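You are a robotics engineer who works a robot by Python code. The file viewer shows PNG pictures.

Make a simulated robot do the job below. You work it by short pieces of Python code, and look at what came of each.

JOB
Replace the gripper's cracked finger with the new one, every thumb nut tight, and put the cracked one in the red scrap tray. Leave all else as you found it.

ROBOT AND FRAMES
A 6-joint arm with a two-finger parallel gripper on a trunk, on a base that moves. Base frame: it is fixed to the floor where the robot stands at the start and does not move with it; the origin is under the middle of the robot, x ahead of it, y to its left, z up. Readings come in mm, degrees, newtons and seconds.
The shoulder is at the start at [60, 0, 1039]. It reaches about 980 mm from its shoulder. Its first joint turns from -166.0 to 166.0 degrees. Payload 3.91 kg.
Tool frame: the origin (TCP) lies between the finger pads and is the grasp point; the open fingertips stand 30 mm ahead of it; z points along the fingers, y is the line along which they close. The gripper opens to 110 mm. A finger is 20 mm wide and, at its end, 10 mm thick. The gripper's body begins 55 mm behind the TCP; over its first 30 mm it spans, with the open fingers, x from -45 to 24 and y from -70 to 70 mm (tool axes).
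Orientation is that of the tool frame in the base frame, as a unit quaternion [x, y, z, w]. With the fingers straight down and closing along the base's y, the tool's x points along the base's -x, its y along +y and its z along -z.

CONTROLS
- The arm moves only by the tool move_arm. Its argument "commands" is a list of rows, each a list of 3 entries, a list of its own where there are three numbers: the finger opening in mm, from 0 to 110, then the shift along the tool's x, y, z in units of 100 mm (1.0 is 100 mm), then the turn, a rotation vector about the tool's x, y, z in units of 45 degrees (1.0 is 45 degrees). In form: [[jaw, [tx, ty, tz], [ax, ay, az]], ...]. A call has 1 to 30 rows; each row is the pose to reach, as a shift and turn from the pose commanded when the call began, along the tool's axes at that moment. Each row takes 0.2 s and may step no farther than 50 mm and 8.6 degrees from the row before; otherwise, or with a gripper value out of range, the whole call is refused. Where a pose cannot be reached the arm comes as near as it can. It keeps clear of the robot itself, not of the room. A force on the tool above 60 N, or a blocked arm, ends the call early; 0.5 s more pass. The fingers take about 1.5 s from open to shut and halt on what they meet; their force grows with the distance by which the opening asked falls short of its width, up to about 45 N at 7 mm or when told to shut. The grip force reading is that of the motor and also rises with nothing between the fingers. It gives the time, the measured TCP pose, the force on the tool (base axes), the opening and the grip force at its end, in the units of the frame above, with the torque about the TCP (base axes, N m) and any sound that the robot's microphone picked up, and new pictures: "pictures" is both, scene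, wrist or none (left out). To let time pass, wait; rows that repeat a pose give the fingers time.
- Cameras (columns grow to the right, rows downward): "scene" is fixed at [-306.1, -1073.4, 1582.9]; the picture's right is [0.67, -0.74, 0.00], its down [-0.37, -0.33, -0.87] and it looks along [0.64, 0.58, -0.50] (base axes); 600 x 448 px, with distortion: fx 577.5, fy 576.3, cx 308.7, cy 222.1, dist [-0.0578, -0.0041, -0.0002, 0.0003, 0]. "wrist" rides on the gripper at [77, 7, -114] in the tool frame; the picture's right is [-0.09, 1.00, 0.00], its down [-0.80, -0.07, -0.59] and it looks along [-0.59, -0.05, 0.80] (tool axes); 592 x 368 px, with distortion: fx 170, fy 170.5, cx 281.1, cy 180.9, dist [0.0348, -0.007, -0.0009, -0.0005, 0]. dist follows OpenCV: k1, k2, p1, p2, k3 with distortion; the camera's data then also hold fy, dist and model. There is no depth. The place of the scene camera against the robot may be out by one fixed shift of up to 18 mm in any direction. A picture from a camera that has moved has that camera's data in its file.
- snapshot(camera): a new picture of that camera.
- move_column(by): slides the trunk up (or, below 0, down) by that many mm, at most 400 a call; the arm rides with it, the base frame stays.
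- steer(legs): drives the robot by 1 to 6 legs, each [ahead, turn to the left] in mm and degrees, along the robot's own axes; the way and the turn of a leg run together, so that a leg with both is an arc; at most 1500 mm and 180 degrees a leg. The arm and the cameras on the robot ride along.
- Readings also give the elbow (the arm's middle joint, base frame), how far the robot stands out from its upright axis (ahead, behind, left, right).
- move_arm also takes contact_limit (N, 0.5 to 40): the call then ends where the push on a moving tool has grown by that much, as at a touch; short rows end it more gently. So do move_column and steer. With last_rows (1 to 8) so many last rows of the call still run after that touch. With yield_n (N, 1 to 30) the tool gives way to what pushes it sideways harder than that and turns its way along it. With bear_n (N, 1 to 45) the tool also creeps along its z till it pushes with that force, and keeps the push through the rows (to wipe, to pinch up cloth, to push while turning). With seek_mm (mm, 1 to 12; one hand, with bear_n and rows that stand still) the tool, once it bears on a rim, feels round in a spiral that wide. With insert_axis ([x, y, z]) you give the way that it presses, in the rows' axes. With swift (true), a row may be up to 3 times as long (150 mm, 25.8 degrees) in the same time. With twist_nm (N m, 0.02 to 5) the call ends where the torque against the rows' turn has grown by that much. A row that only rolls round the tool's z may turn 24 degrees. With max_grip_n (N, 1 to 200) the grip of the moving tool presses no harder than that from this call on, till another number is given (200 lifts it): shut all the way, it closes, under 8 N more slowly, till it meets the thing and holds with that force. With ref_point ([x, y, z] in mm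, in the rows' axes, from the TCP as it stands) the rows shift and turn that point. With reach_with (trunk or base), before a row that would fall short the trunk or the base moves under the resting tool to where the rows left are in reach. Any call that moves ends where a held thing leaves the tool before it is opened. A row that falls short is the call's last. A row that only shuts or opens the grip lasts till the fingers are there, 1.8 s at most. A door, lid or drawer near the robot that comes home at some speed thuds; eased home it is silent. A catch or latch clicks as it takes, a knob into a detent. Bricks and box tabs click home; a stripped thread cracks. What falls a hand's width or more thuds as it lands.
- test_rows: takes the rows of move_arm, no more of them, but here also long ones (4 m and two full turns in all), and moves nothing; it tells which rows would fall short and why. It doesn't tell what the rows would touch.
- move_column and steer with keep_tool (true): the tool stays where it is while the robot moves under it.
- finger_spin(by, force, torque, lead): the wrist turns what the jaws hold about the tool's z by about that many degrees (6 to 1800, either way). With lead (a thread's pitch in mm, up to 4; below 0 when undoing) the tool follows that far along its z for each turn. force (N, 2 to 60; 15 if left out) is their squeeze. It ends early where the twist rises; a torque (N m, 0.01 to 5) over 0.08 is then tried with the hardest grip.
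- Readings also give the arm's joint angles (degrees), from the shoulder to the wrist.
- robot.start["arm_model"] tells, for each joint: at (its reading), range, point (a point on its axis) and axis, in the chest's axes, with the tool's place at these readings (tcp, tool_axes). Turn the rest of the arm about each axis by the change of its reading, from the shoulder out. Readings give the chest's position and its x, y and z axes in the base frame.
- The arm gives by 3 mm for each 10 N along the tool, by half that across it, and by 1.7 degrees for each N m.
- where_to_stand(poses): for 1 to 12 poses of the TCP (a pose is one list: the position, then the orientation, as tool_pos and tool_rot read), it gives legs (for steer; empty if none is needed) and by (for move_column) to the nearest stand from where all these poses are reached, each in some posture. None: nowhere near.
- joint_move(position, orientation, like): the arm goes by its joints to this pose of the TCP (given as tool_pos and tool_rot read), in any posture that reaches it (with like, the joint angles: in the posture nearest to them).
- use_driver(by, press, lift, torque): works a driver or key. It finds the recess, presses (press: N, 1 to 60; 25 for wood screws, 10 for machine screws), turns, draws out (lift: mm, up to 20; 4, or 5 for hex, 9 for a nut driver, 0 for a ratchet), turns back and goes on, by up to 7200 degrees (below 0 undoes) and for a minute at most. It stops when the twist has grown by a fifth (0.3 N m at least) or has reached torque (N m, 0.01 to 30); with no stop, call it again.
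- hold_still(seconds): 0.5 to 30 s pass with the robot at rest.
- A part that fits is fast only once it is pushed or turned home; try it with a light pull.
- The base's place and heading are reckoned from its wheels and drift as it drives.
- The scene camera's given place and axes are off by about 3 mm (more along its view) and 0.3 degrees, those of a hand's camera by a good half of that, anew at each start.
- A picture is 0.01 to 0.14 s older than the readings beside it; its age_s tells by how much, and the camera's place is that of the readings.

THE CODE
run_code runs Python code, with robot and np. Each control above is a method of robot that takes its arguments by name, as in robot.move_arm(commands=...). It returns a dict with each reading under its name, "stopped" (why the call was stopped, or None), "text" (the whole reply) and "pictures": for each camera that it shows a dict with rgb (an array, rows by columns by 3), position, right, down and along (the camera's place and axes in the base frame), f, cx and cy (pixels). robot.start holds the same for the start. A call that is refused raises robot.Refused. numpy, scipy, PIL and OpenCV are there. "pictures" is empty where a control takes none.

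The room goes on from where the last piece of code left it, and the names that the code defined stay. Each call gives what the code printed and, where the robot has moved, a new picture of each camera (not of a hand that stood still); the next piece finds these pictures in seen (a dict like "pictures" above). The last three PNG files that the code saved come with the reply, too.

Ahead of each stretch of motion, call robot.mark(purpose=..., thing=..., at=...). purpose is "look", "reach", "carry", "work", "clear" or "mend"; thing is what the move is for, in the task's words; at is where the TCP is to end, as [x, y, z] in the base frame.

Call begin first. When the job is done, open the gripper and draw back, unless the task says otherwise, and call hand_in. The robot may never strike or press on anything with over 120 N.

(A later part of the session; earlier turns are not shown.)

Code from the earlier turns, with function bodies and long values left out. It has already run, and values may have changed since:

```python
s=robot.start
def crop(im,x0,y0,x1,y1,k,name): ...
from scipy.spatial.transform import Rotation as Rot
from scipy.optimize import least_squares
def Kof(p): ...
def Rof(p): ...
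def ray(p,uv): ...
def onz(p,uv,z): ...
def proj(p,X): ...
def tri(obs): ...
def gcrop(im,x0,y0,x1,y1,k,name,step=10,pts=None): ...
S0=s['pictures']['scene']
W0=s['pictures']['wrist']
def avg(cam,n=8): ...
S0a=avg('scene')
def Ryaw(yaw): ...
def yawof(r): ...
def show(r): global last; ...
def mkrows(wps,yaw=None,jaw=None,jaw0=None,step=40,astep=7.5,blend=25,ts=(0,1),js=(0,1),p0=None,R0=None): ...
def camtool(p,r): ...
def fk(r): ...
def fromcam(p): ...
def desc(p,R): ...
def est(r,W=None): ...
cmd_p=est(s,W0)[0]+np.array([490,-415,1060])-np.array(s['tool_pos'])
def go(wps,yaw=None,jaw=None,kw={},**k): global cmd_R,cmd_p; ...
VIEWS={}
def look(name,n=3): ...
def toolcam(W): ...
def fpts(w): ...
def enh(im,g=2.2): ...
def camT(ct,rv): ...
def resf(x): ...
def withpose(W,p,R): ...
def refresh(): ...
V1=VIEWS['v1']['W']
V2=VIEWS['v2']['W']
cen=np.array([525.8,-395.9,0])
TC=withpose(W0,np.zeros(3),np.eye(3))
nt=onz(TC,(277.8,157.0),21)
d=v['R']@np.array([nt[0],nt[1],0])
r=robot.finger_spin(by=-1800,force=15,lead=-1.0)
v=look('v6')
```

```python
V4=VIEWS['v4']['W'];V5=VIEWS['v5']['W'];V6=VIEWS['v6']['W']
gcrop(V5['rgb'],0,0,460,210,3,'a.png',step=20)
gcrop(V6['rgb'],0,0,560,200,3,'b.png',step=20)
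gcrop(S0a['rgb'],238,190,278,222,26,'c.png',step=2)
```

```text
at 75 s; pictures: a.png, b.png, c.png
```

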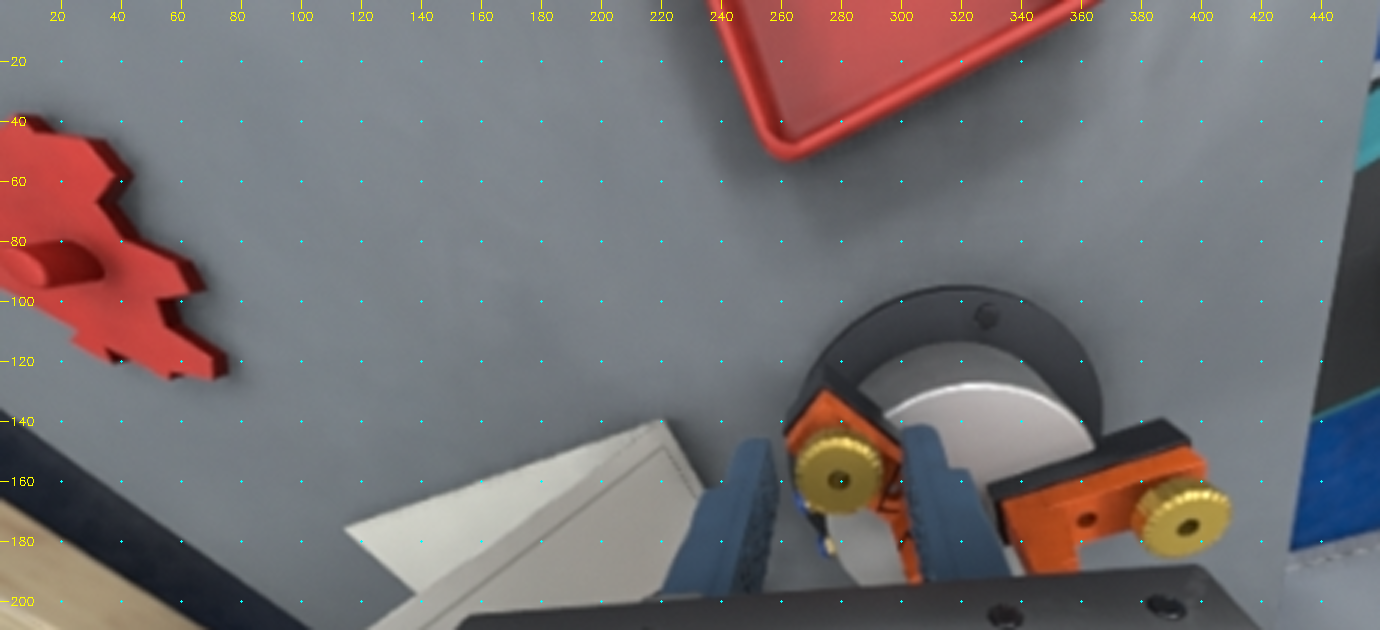

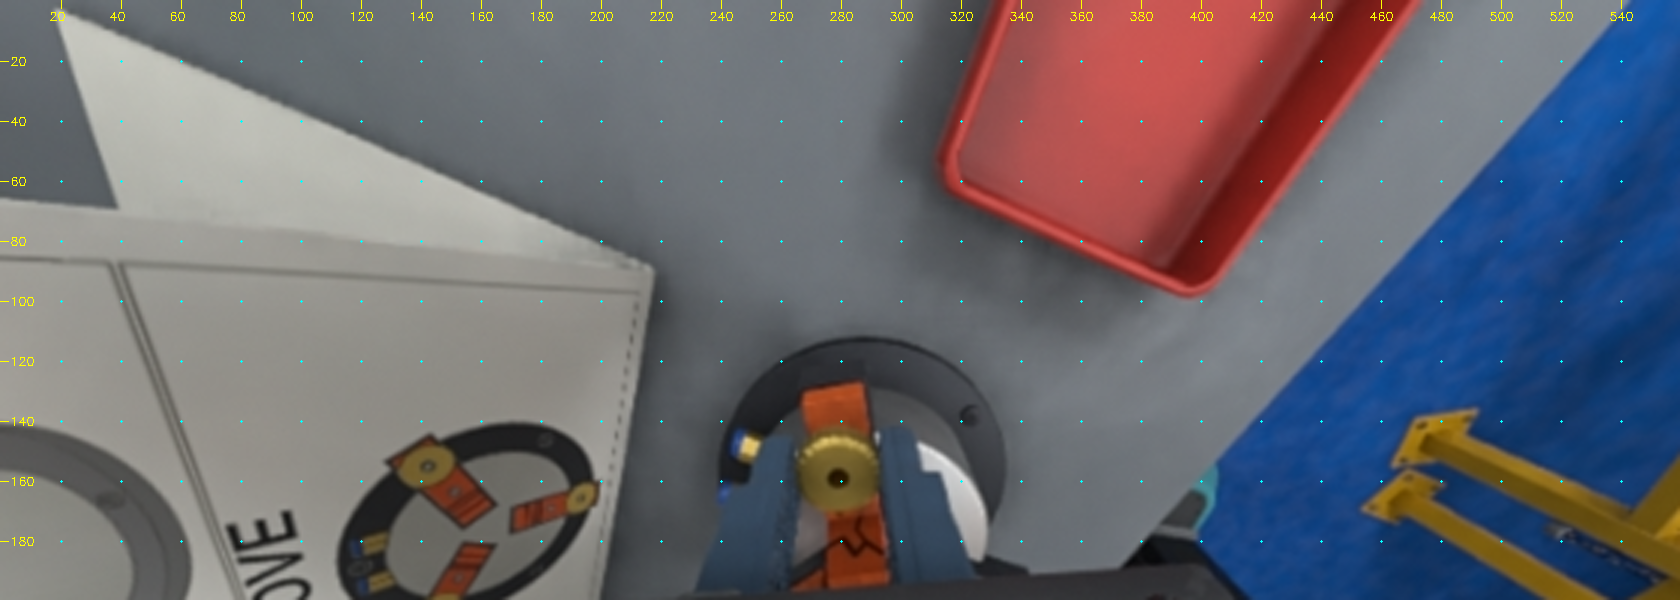

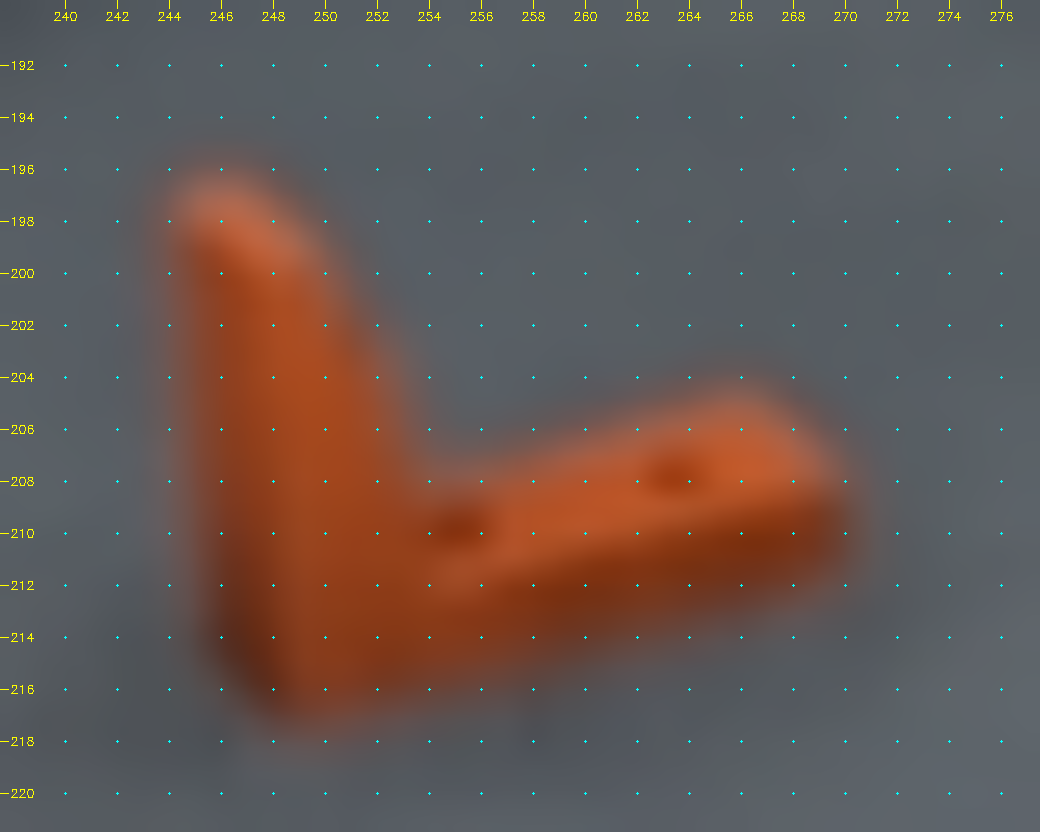

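```python
V0=withpose(W0,*est(s,W0))
tracks={'plc':((393.3,262),[(V1,(336.5,156.3)),(V2,(324.7,143.5)),(V5,(220.8,139)),(V6,(217.8,88.8))]),
 'plfoot':((449.7,236.3),[(V5,(114,175.7)),(V6,(17.5,1.5))]),
 'bolt':((339.3,282.7),[(V5,(328.5,104.8)),(V6,(322.6,138.2))]),
 'nutA':((311.4,239.6),[(V1,(262.3,95.5)),(V2,(190.7,28.0)),(V5,(395.6,175.1))]),
 'nutB':((330.0,215.0),[(V1,(357.3,83.7)),(V2,(345.6,7.0))]),
 'nutC':((363.4,235.8),[(V2,(280.2,144.5)),(V4,(278.9,158.0)),(VIEWS['v3']['W'],(277.8,157))]),
 'knob':((152.7,155.5),[(V0,(543,226.5))]),
 'corner':((420.3,423),[(V0,(142,167.7))])}
for k,(uv,ob) in tracks.items():
    if len(ob)>1: print(k,tri(ob))
def Sadj(x,S=S0):
    S=dict(S);S['position']=S0['position']+x[:3];M=Rot.from_rotvec(x[3:6],degrees=True).as_matrix()@Rof(S0);S['right'],S['down'],S['along']=M.T;return S
X0=np.array([tri([(S0,uv)]+ob)[0] for uv,ob in tracks.values()])
def rf(x):
    S=Sadj(x);X=x[6:].reshape(-1,3);R=[]
    for Xi,(uv,ob) in zip(X,tracks.values()):
        R+=list((proj(S,Xi)[0]-uv)/0.4)
        for V,u in ob: R+=list((proj(V,Xi)[0]-u)/0.7)
    R+=list((proj(S,[147.3-10,-402.6+55.9,1091.1])[0]-(163,236.6))/1)
    return np.r_[R,x[:3]/12,x[3:6]/0.3]
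f=least_squares(rf,np.r_[np.zeros(6),X0.ravel()]);SX=f.x[:6];print(SX,np.abs(f.fun).max())
for k,X in zip(tracks,f.x[6:].reshape(-1,3)): print(k,X)
SC=Sadj(SX)
for z in (852,856,860):
    a=onz(SC,(255.1,209.8),z+10);b=onz(SC,(263.5,207.7),z+10);e1=onz(SC,(249,217.6),z);e2=onz(SC,(270,212),z)
    print(z,a,b,np.linalg.norm(a-b),np.degrees(np.arctan2(*(b-a)[1::-1])),np.degrees(np.arctan2(*(e2-e1)[1::-1])),onz(SC,(334,266.3),z+6))
```

```text
plc (array([ 630.107, -480.418,  853.266]), [1.2, 0.7, 0.9, 0.7])
plfoot (array([ 820.134, -520.143,  850.659]), [0.8, 0.8])
bolt (array([ 482.412, -444.771,  856.665]), [0.1, 0.1])
nutA (array([ 462.544, -384.325,  950.68 ]), [0.3, 0.1, 0.3])
nutB (array([ 567.422, -346.989,  949.837]), [0.1, 0.1])
nutC (array([ 547.215, -456.611,  949.21 ]), [0.2, 0.6, 0.4])
[ 2.133  7.139 -0.169  0.037  0.134 -0.166] 1.660183400094013
plc [ 630.594 -480.772  852.657]
plfoot [ 817.514 -520.545  852.84 ]
bolt [ 482.782 -445.403  858.312]
nutA [ 462.441 -384.273  950.584]
nutB [ 566.921 -347.244  951.769]
nutC [ 547.358 -456.057  950.216]
knob [610.055 414.772 865.363]
corner [ 283.129 -776.33   849.407]
852 [582.728 -80.955 862.   ] [605.305 -89.052 862.   ] 23.98541356204577 -19.727143098608146 -18.55441716356729 [ 523.34  -397.213  858.   ]
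856 [577.806 -86.424 866.   ] [600.259 -94.475 866.   ] 23.852296355640878 -19.727143098608146 -18.554417163567074 [ 518.774 -400.905  862.   ]
860 [572.885 -91.892 870.   ] [595.212 -99.898 870.   ] 23.71917914923552 -19.727143098608252 -18.5544171635672 [ 514.207 -404.598  866.   ]
at 75 s; pictures: none, as the robot has not moved
```

```python
cmd_p=np.array([547.3,-456.0,979.6]);cmd_R=Ryaw(105.4)
def rel(p,yaw,jaw=30): return [jaw,(cmd_R.inv().apply(np.array(p)-cmd_p)/100).tolist(),((cmd_R.inv()*Ryaw(yaw)).as_rotvec(degrees=True)/45).tolist()]
for yw in (159,161,163,165):
    print(yw,robot.test_rows(commands=[rel([585,-78,1000],yw),rel([585,-78,882],yw)])['text'])
tr=np.array([onz(SC,uv,882) for uv in [(346,298),(384,279),(434,311),(396,335)]]);print(tr,tr.mean(0))
print(robot.test_rows(commands=[rel([470,-585,1000],109),rel([470,-585,885],90)])['text'])
print(robot.test_rows(commands=[rel([490,-260,1030],109),rel([490,-260,885],109)])['text'])
```

```text
159 every row is in reach
161 every row is in reach
163 every row is in reach
165 every row is in reach
[[ 425.963 -508.489  882.   ]
 [ 528.999 -527.023  882.   ]
 [ 506.315 -660.937  882.   ]
 [ 400.191 -645.702  882.   ]] [ 465.367 -585.538  882.   ]
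every row is in reach
every row is in reach
at 75 s; pictures: scene, wrist
```

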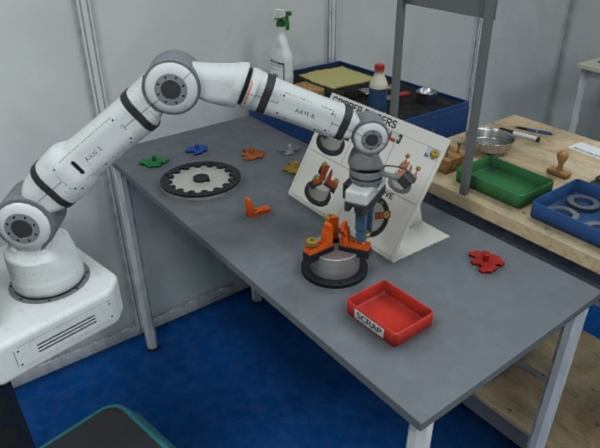

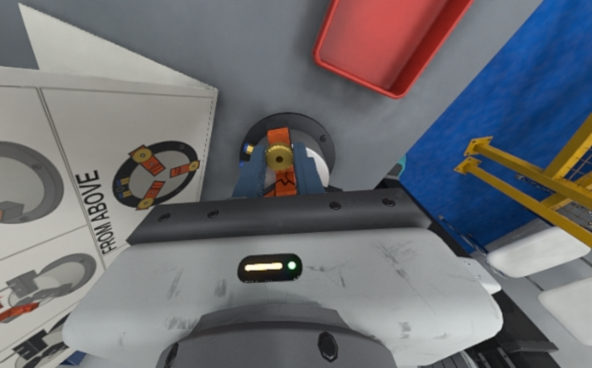

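```python
robot.mark(purpose='carry',thing="thumb nut",at=[490,-255,887])
r=go([[547.3,-456,1032],[490,-255,1032],[490,-255,899]],109,0,kw=dict(max_grip_n=25),blend=35)
v=look('v7')
gcrop(v['W']['rgb'],230,110,330,200,9,'a.png',step=5,pts=proj(TC,[[0,0,20.5]]))
rows=[[0,[0,0,0.02*i],[0,0,0]] for i in range(1,10)]
r=robot.move_arm(commands=rows,contact_limit=3);show(r);print(r['text'])
v=look('v8')
gcrop(v['W']['rgb'],230,110,330,200,9,'b.png',step=5,pts=proj(TC,[[0,0,20.5]]))
gcrop(v['S']['rgb'],220,190,320,280,9,'c.png')
```

```text
t 78.0 pos [490.7, -254.7, 896.8] yaw 108.80 lean [ 0.439 -0.174] F [-0.4, 0.0, -0.8] T [0.01, 0.02, 0.0] w 24.2 gf 21.3 J [30.7, 30.4, 0.0, 110.3, 0.2, 38.9, -139.6] stopped: None
cmd  [ 490. -255.  899.] yaw 109.00 lean [0. 0.]
est  [ 490.2 -254.7  897.3] yaw 108.81 lean [ 0.43 -0.14]
 fk  [ 489.7 -254.5  897.3] yaw 108.75 lean [ 0.4 -0.1]
 cam [ 490.  -254.8  897.7] yaw 108.87 lean [ 0.46 -0.15]
t 80.0 pos [490.3, -255.9, 885.8] yaw 108.80 lean [ 0.413 -0.014] F [-0.6, 0.2, 1.0] T [-0.02, 0.03, -0.01] w 24.2 gf 21.3 J [30.8, 31.6, 0.0, 110.4, 0.2, 37.6, -139.7] stopped: stopped in row 8: the force on the tool changed by as much as was asked; the commanded pose now lies on the row's line, as far along as the tool got
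time_s: 80.0
tool_pos: [490.3, -255.9, 885.8]
tool_rot: [0.813, -0.582, 0.003, -0.002]
contact_force: [-0.6, 0.2, 1.0]
torque: [-0.02, 0.03, -0.01]
gripper_width: 24.2
finger_force: 21.3
joint angles: [30.8, 31.6, 0.0, 110.4, 0.2, 37.6, -139.7]
elbow: [269.5, -123.5, 1357.2]
joints allow a turn about the tool's z of: [310.0, -30.0]
trunk travel left (down, up): [-464.0, 146.0]
robot x, y, heading: [-3.1, 0.3, -0.1]
stands out: [551.0, 260.0, 263.0, 357.0]
chest position: [-0.5, 0.4, 1038.7]
chest axes: [[1.0, 0.0001, -0.0001], [-0.0001, 1.0, 0.0], [0.0001, 0.0, 1.0]]
stopped in row 8: the force on the tool changed by as much as was asked; the commanded pose now lies on the row's line, as far along as the tool got
cmd  [ 490. -255.  899.] yaw 109.00 lean [0. 0.]
est  [ 490.4 -255.6  886.1] yaw 108.80 lean [ 0.42 -0.1 ]
 fk  [ 489.9 -255.6  886.4] yaw 108.75 lean [ 0.4 -0.1]
 cam [ 491.1 -255.3  886.1] yaw 108.86 lean [ 0.44 -0.19]
at 80 s; pictures: scene, wrist, a.png, b.png, c.png
```

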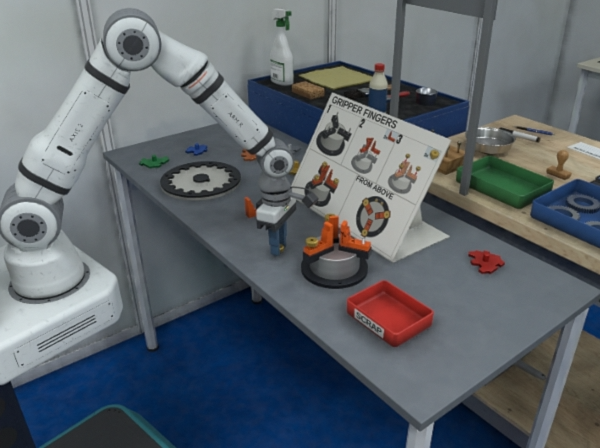

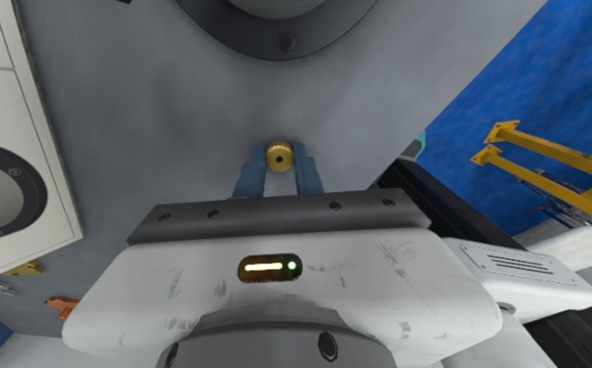

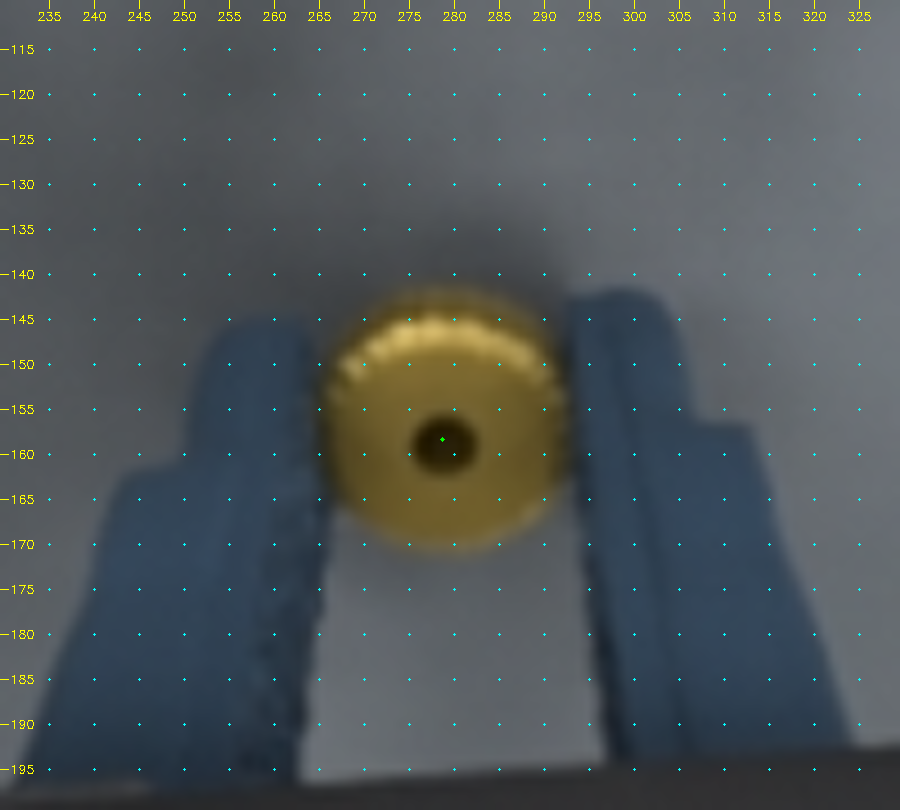

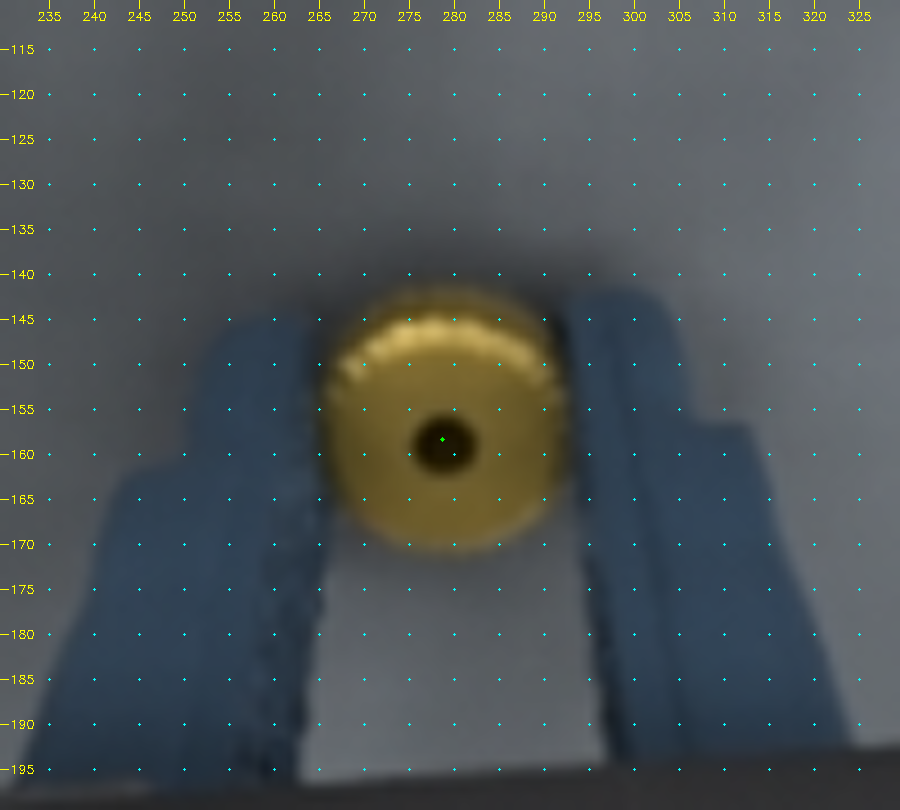

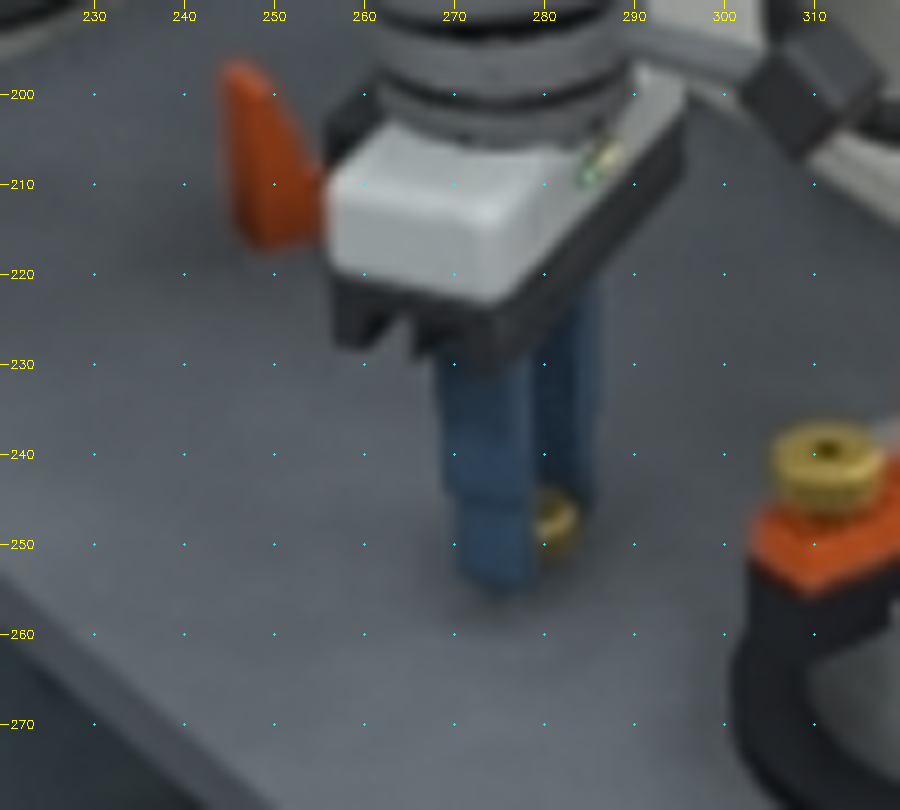

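```python
cmd_p=np.array([490.2,-255.2,886.3]);cmd_R=Ryaw(108.9)
NUTSPOT=cmd_p.copy()
robot.mark(purpose='clear',thing="thumb nut",at=[490,-255,930])
r=robot.move_arm(commands=[[36,[0,0,0],[0,0,0]]]);show(r)
ang=-70.5;er=np.array([np.cos(np.radians(ang)),np.sin(np.radians(ang)),0]);G=cen+30*er
robot.mark(purpose='reach',thing="cracked finger",at=[G[0],G[1],956])
r=go([[490.2,-255.2,1030],[G[0],G[1],1030],[G[0],G[1],1010]],109.5,36,blend=60)
v=look('v9')
gcrop(v['W']['rgb'],220,80,340,200,9,'a.png',step=5)
gcrop(v['S']['rgb'],250,180,390,290,7,'c.png')
```

```text
t 80.7 pos [490.5, -256.0, 885.6] yaw 108.80 lean [ 0.413 -0.014] F [-0.1, -1.1, -0.2] T [-0.02, 0.03, -0.02] w 36.3 gf 0.0 J [30.8, 31.6, 0.0, 110.4, 0.2, 37.5, -139.7] stopped: None
t 83.2 pos [535.6, -425.3, 1012.5] yaw 109.38 lean [ 0.413 -0.012] F [0.8, 0.6, -0.6] T [-0.01, 0.04, -0.03] w 36.3 gf 0.1 J [41.9, 39.0, 0.0, 73.9, 0.2, 66.8, -151.3] stopped: None
cmd  [ 535.8 -424.2 1010. ] yaw 109.50 lean [0. 0.]
est  [ 535.4 -425.2 1012.6] yaw 109.35 lean [ 0.39 -0.06]
 fk  [ 534.7 -425.2 1011.7] yaw 109.33 lean [ 0.33 -0.06]
 cam [ 536.  -425.3 1013.5] yaw 109.35 lean [ 0.43 -0.11]
at 83 s; pictures: scene, wrist, a.png, c.png
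```

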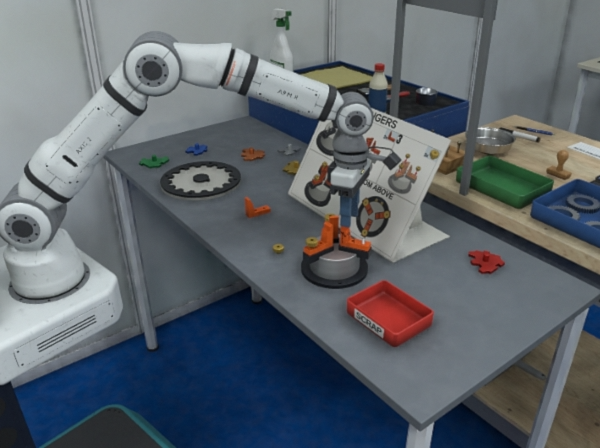

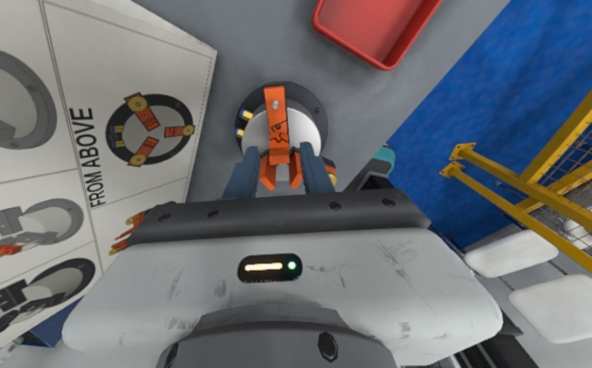

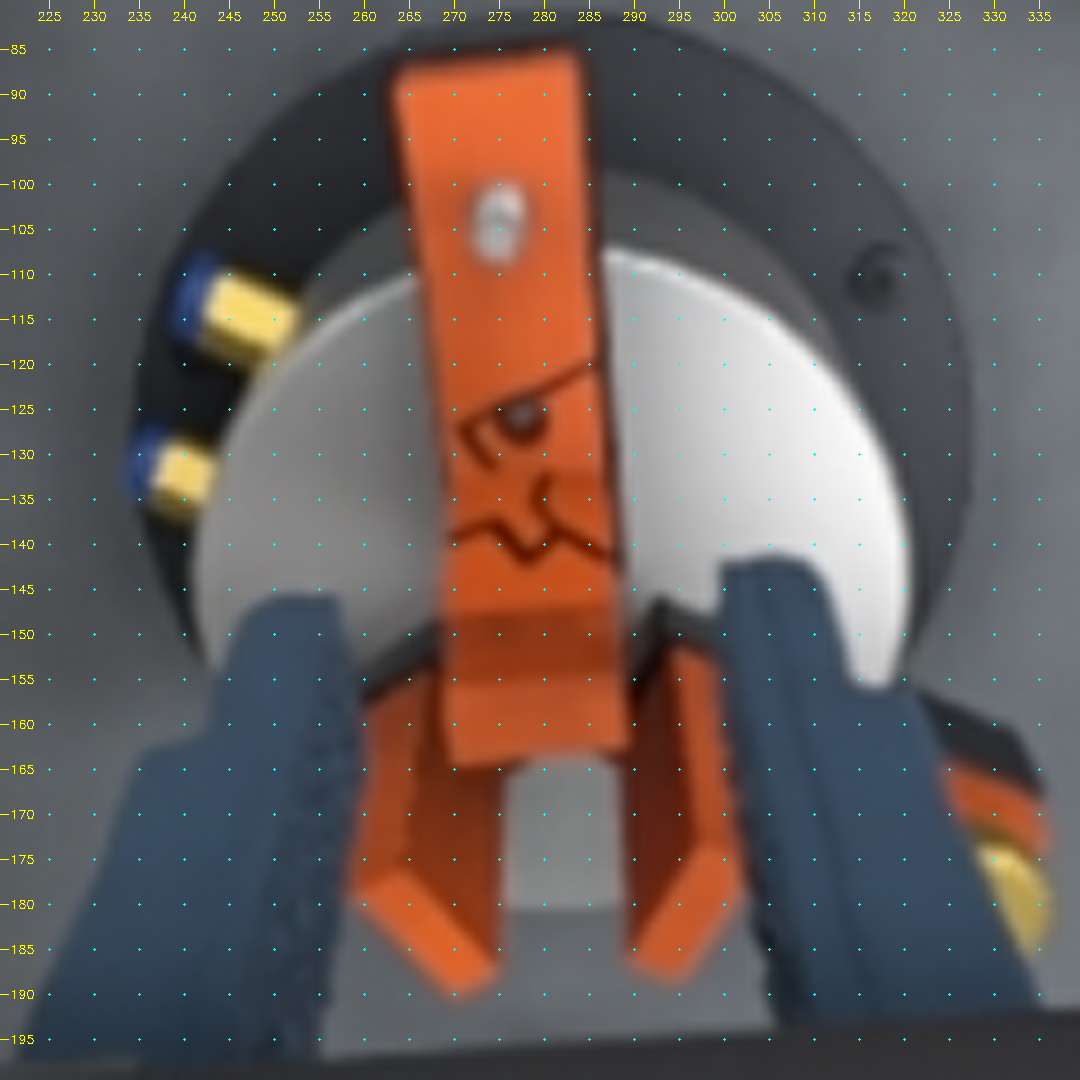

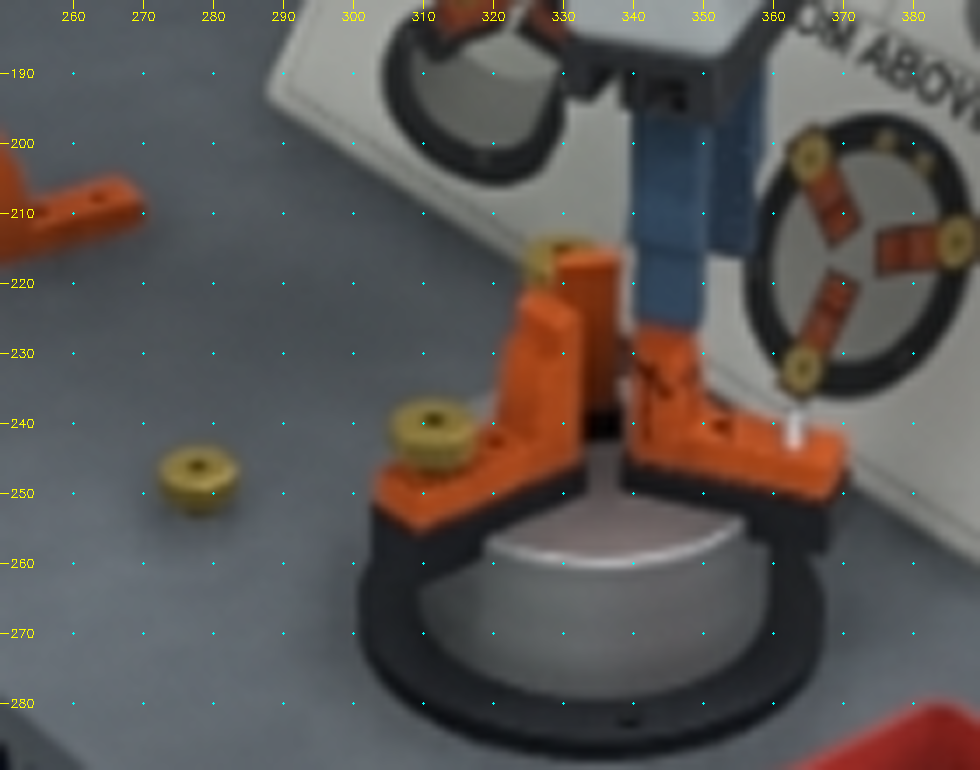

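```python
from scipy.ndimage import map_coordinates, gaussian_filter1d
def edgepts(img,a,b,n=12,half=2.5,sign=0):
    a=np.array(a,float);b=np.array(b,float);t=(b-a)/np.linalg.norm(b-a);nn=np.array([t[1],-t[0]]);out=[]
    ss=np.arange(-half-2,half+2.01,0.1)
    for u in np.linspace(0,1,n):
        c=a+(b-a)*u
        pr=np.mean([map_coordinates(img,[c[1]+ss*nn[1]+k*t[1],c[0]+ss*nn[0]+k*t[0]],order=3) for k in(-.5,.5)],0)
        g=np.gradient(gaussian_filter1d(pr,4));g=np.abs(g) if sign==0 else g*sign
        g[np.abs(ss)>half]=0;out.append(c+ss[np.argmax(g)]*nn)
    return np.array(out)
V9=VIEWS['v9']['W'];I=V9['rgbf'];red=I[...,0]-I[...,2]
et=np.array([-er[1],er[0],0])
def rt(P): P=np.atleast_2d(P)-cen;return np.c_[P@er,P@et]
for nm,img in(('R',I[...,0]),('R-B',red)):
    L=rt([onz(V9,u,933) for u in edgepts(img,(263.3,90),(268.3,131))]);Rr=rt([onz(V9,u,933) for u in edgepts(img,(283.8,88),(287.3,130))]);E=rt([onz(V9,u,933) for u in edgepts(img,(266,86.5),(281,85.2),6)])
    print(nm,'L',np.polyfit(L[:,0]-55,L[:,1],1),'R',np.polyfit(Rr[:,0]-55,Rr[:,1],1),'end',np.polyfit(E[:,1],E[:,0],1))
print('pin',rt(onz(V9,(277.6,126.2),933)),'stud base',rt(onz(V9,(275.3,102.6),933)),'stud top',rt(onz(V9,(274.7,106.3),945)))
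print('tip',rt([onz(V9,u,972.5) for u in[(269.3,164.9),(289.2,162.8),(268.6,156),(288.6,154.3)]]))
print('pinC',tri([(V9,(277.6,126.2)),(V2,(277.8,115.9)),(V4,(258.3,133.5))]))
print('tipC',tri([(V9,(279,159.5)),(V2,(274.3,103.7)),(V1,(311.3,138.8))]))
print('stud top',tri([(V9,(274.7,106.3)),(SC,(363.2,237.7))]))
gcrop(VIEWS['v9']['S']['rgb'],345,225,380,260,26,'c.png',step=2,pts=proj(SC,[[547.3,-456.3,z] for z in (923,933,940,945,950)]))
```

```text
R L [ 0.01 10.68] R [-0.01  -9.219] end [ 0.003 79.278]
R-B L [ 0.001 11.064] R [-0.    -9.507] end [-0.008 79.255]
pin [[39.653  0.64 ]] stud base [[64.378  0.469]] stud top [[63.586  0.804]]
tip [[13.309 11.427]
 [13.966 -9.594]
 [23.761 10.738]
 [23.851 -9.612]]
pinC (array([ 539.292, -432.953,  932.407]), [0.3, 0.5, 0.3])
tipC (array([ 532.224, -413.672,  972.668]), [0.5, 0.3, 0.2])
stud top (array([ 547.661, -455.345,  945.074]), [0.3, 0.3])
at 83 s; pictures: c.png
```

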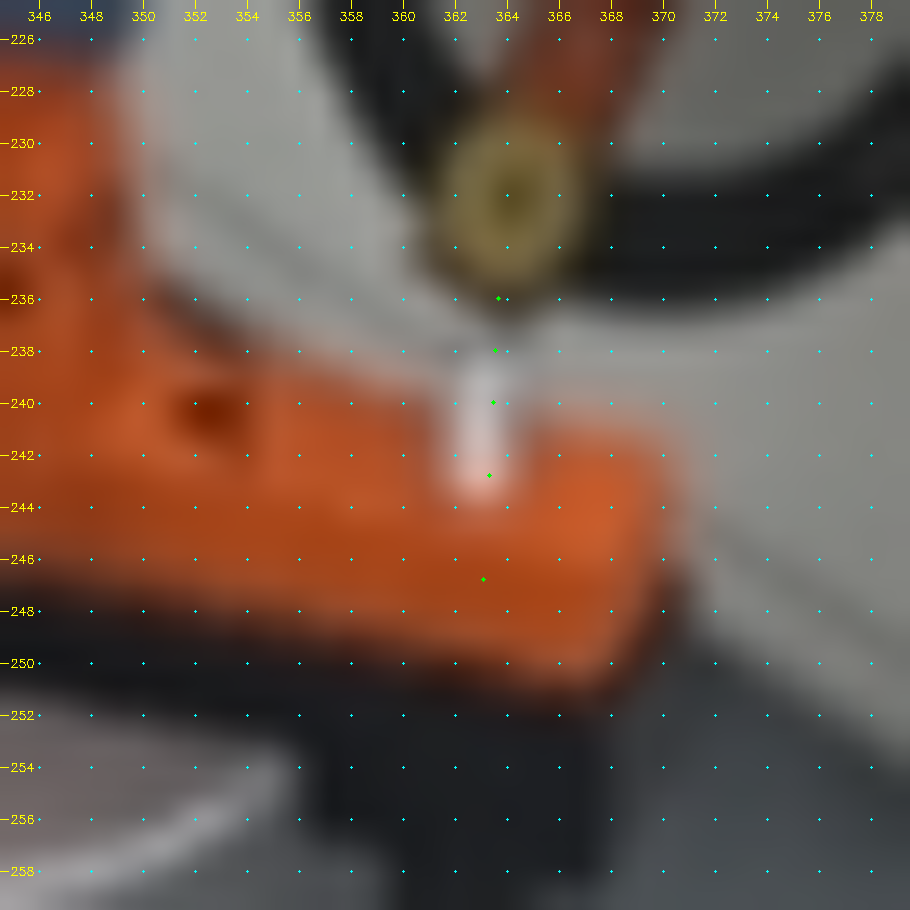

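```python
cmd_p=VIEWS['v9']['p'].copy()
G=cen+30*er+0.6*et
r=go([[G[0],G[1],955.7]],109.6,30,jaw0=36,step=25)
v=look('v10')
def meas_in_tool(W,ztop,guess=(0,0),verbose=True,name=None):
    # finger's foot edges in tool coords; foot end nominally at x=49.3
    I=W['rgbf'];out=[]
    for img in (I[...,0],I[...,0]-I[...,2]):
        gx,gy=guess;E={}
        for k,a,b in(('L',(14,-10),(45,-10)),('R',(14,10),(45,10)),('E',(49.3,-7),(49.3,7))):
            uv=proj(TC,[[a[0]+gx,a[1]+gy,ztop],[b[0]+gx,b[1]+gy,ztop]])
            E[k]=np.array([onz(TC,u,ztop) for u in edgepts(img,uv[0],uv[1],14,3)])
        l=np.polyfit(E['L'][:,0]-30,E['L'][:,1],1);r_=np.polyfit(E['R'][:,0]-30,E['R'][:,1],1);e=np.polyfit(E['E'][:,1],E['E'][:,0],1)
        out.append([e[1],(l[1]+r_[1])/2,np.degrees((l[0]+r_[0])/2),r_[1]-l[1]])
    if verbose: print('end x, y at x=30, angle, width',np.array(out))
    return np.mean(out,0)
meas_in_tool(v['W'],v['p'][2]-932.6)
gcrop(v['W']['rgb'],230,80,330,200,9,'a.png',step=5)
gcrop(v['S']['rgb'],295,195,400,295,9,'c.png')
```

```text
t 84.4 pos [537.3, -424.0, 953.2] yaw 109.95 lean [ 0.347 -0.103] F [-0.1, -0.1, 0.4] T [0.0, 0.04, 0.04] w 30.6 gf 0.1 J [41.7, 42.3, 0.0, 77.3, 0.2, 60.1, -151.7] stopped: None
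cmd  [ 536.4 -424.   955.7] yaw 109.60 lean [0. 0.]
est  [ 537.1 -424.6  953.8] yaw 109.90 lean [ 0.35 -0.12]
 fk  [ 536.9 -423.9  954.3] yaw 109.91 lean [ 0.32 -0.07]
 cam [ 537.1 -426.   954. ] yaw 109.85 lean [ 0.37 -0.19]
end x, y at x=30, angle, width [[49.681  1.55  -0.129 19.831]
 [49.694  1.49   0.024 20.309]]
at 84 s; pictures: scene, wrist, a.png, c.png
```

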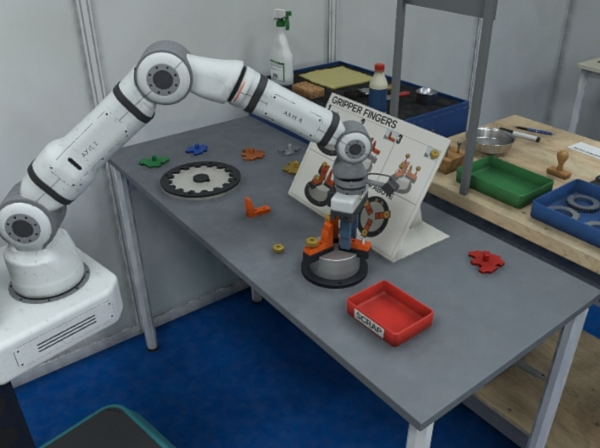

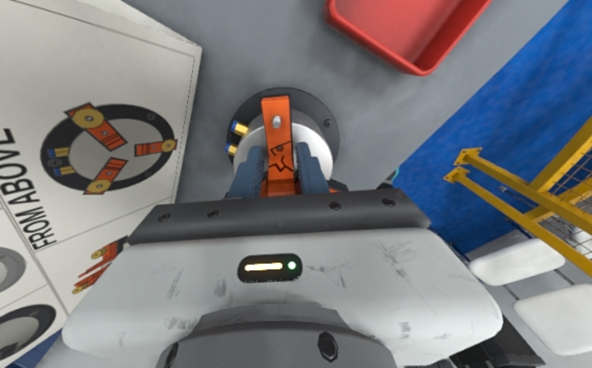

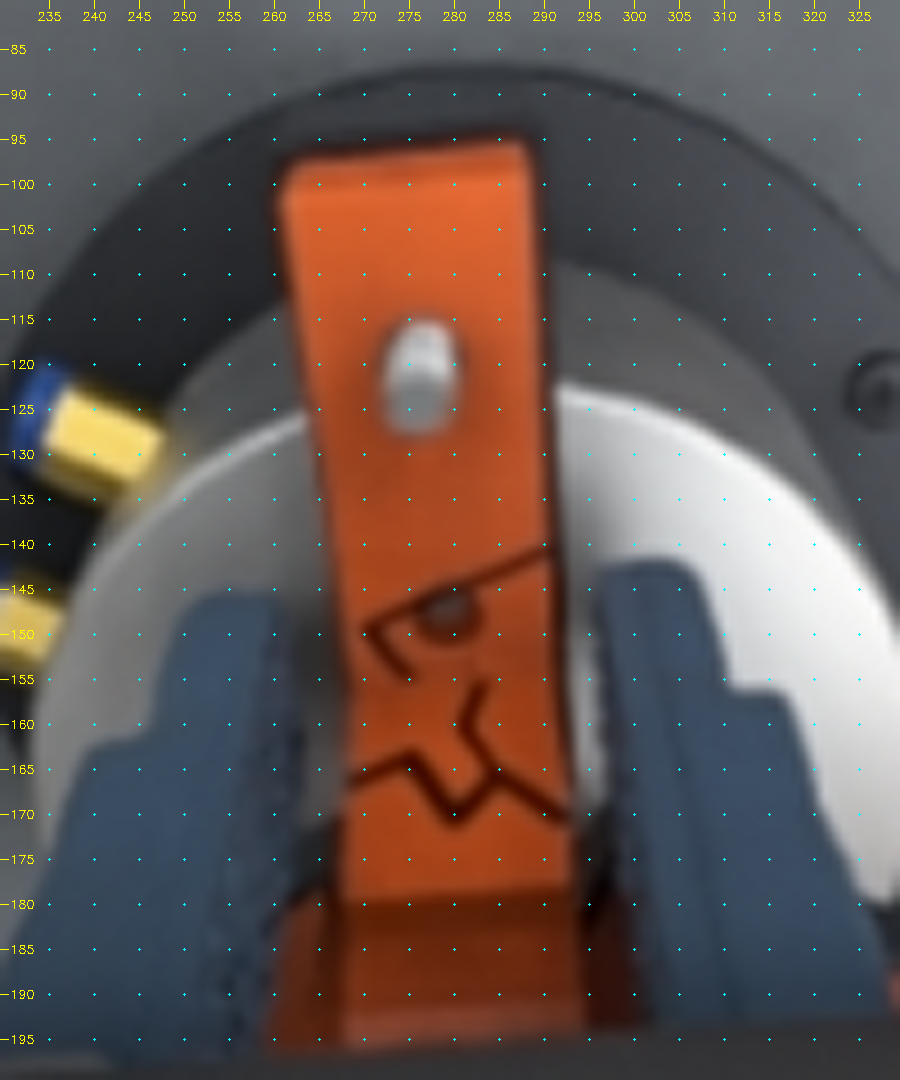

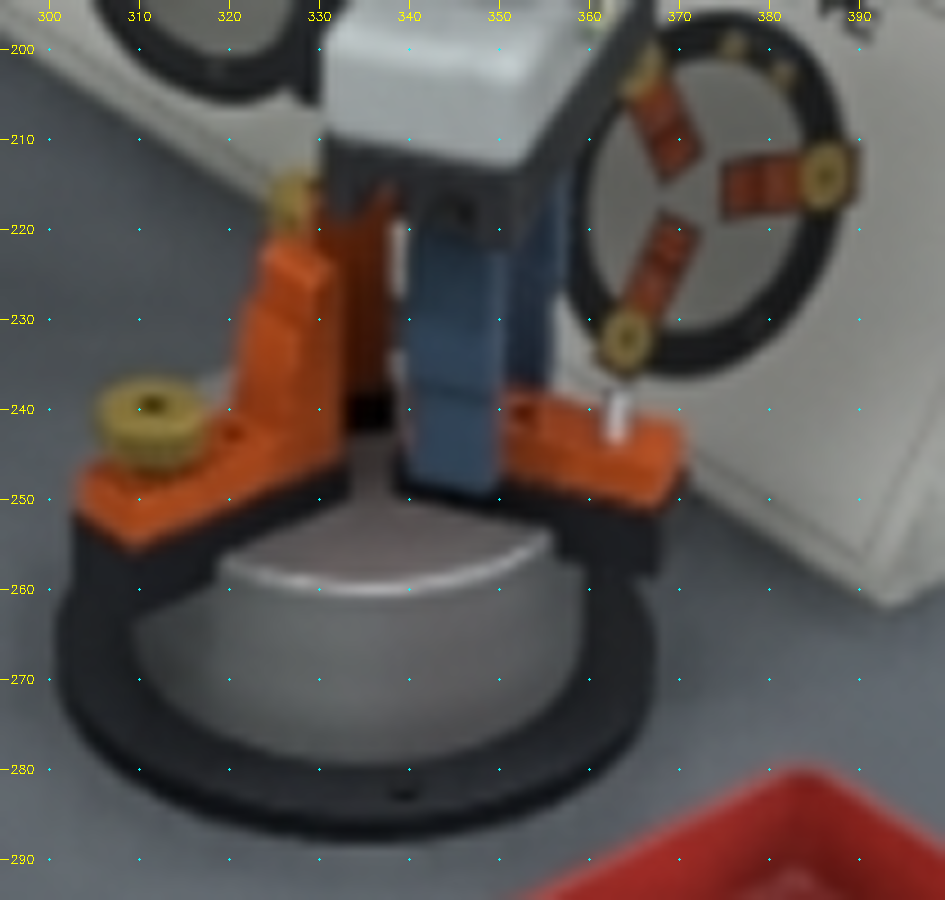

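```python
def relmove(rows,**kw):
    global cmd_p,cmd_R
    r=robot.move_arm(commands=[[j,(np.array(t)/100).tolist(),(np.array(a)/45).tolist()] for j,t,a in rows],**kw)
    cmd_p=cmd_p+cmd_R.apply(rows[-1][1]);cmd_R=cmd_R*Rot.from_rotvec(rows[-1][2],degrees=True);show(r);return r
r=relmove([[26,[0,1.2,-2],[0,0,0]],[0,[0,1.2,-2],[0,0,0]],[0,[0,1.2,-2],[0,0,0]],[0,[0,1.2,-2],[0,0,0]]],max_grip_n=35)
print(r.get('mean force'))
v=look('v11')
meas_in_tool(v['W'],v['p'][2]-932.6)
gcrop(v['W']['rgb'],230,80,330,200,9,'a.png',step=5)
gcrop(v['S']['rgb'],295,195,400,295,9,'c.png')
```

```text
t 85.7 pos [536.0, -423.5, 955.0] yaw 109.95 lean [ 0.188 -0.132] F [0.2, 0.6, 0.9] T [-0.02, 0.02, 0.02] w 19.5 gf 31.7 J [41.8, 42.1, 0.0, 77.4, 0.1, 60.2, -151.7] stopped: None
[-0.28, 0.38, -0.17]
cmd  [ 535.2 -424.4  957.7] yaw 109.60 lean [0. 0.]
est  [ 535.6 -423.9  955.9] yaw 109.89 lean [ 0.25 -0.12]
 fk  [ 535.3 -424.5  956. ] yaw 109.86 lean [ 0.27 -0.14]
 cam [ 535.5 -423.8  956.8] yaw 109.86 lean [ 0.29 -0.08]
end x, y at x=30, angle, width [[50.24   0.453 -0.866 20.236]
 [50.3    0.226 -0.253 20.426]]
at 86 s; pictures: scene, wrist, a.png, c.png
```

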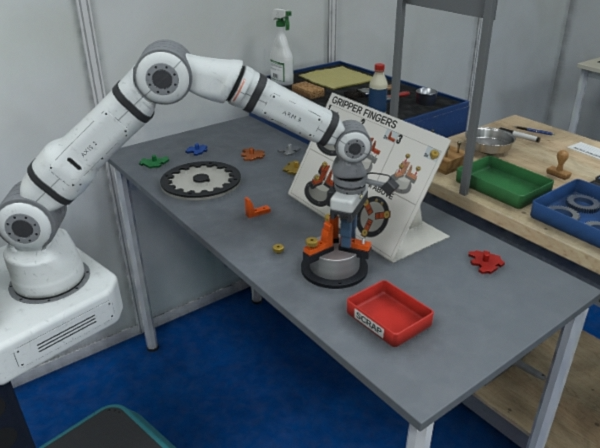

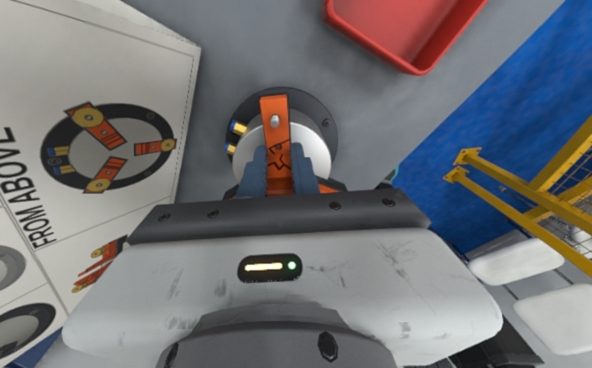

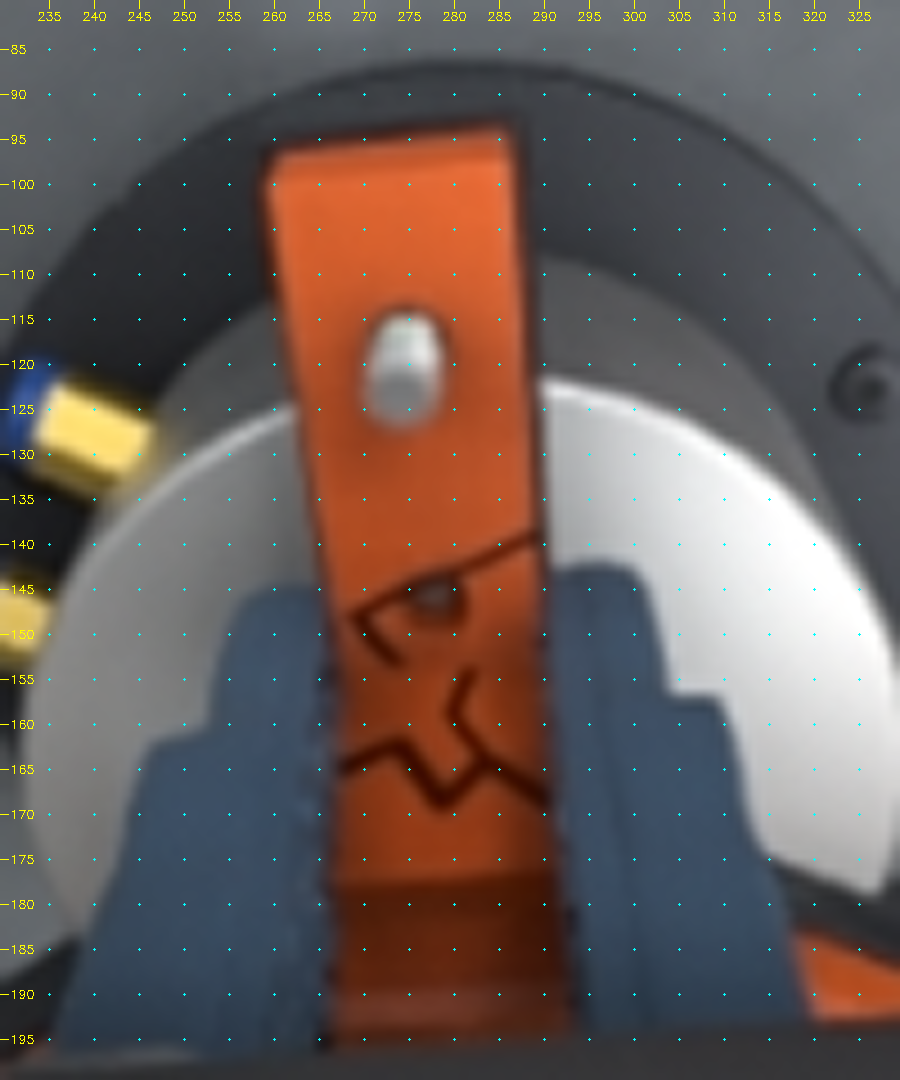

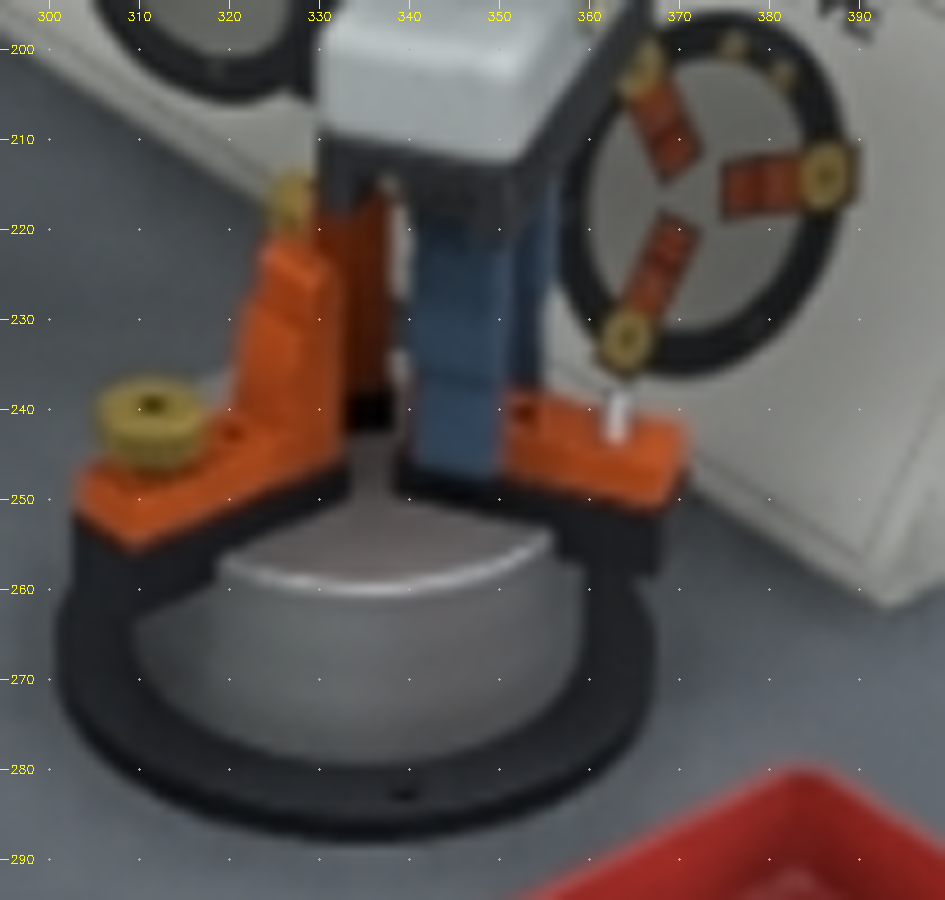

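```python
robot.mark(purpose='carry',thing="cracked finger",at=[468,-570,887])
r=relmove([[0,[0,0,-z],[0,0,0]] for z in (3,7,12,17,22,26,30)],contact_limit=15)
v=look('v12')
meas_in_tool(v['W'],23.3)
gcrop(v['W']['rgb'],230,80,330,200,9,'a.png',step=5)
gcrop(v['S']['rgb'],295,195,400,295,9,'c.png')
```

```text
t 87.5 pos [535.7, -421.9, 986.1] yaw 109.95 lean [ 0.347 -0.103] F [0.1, -0.1, 0.5] T [-0.01, 0.02, -0.04] w 19.5 gf 30.8 J [41.7, 40.1, 0.0, 76.0, 0.2, 63.6, -151.6] stopped: None
cmd  [ 535.2 -424.4  987.7] yaw 109.60 lean [0. 0.]
est  [ 535.8 -422.6  986.2] yaw 109.85 lean [ 0.32 -0.09]
 fk  [ 535.3 -422.5  986.6] yaw 109.82 lean [ 0.33 -0.07]
 cam [ 536.3 -423.4  985.8] yaw 109.78 lean [ 0.28 -0.1 ]
end x, y at x=30, angle, width [[50.277  0.278 -1.382 20.25 ]
 [50.282  0.295 -0.205 20.217]]
at 88 s; pictures: scene, wrist, a.png, c.png
```

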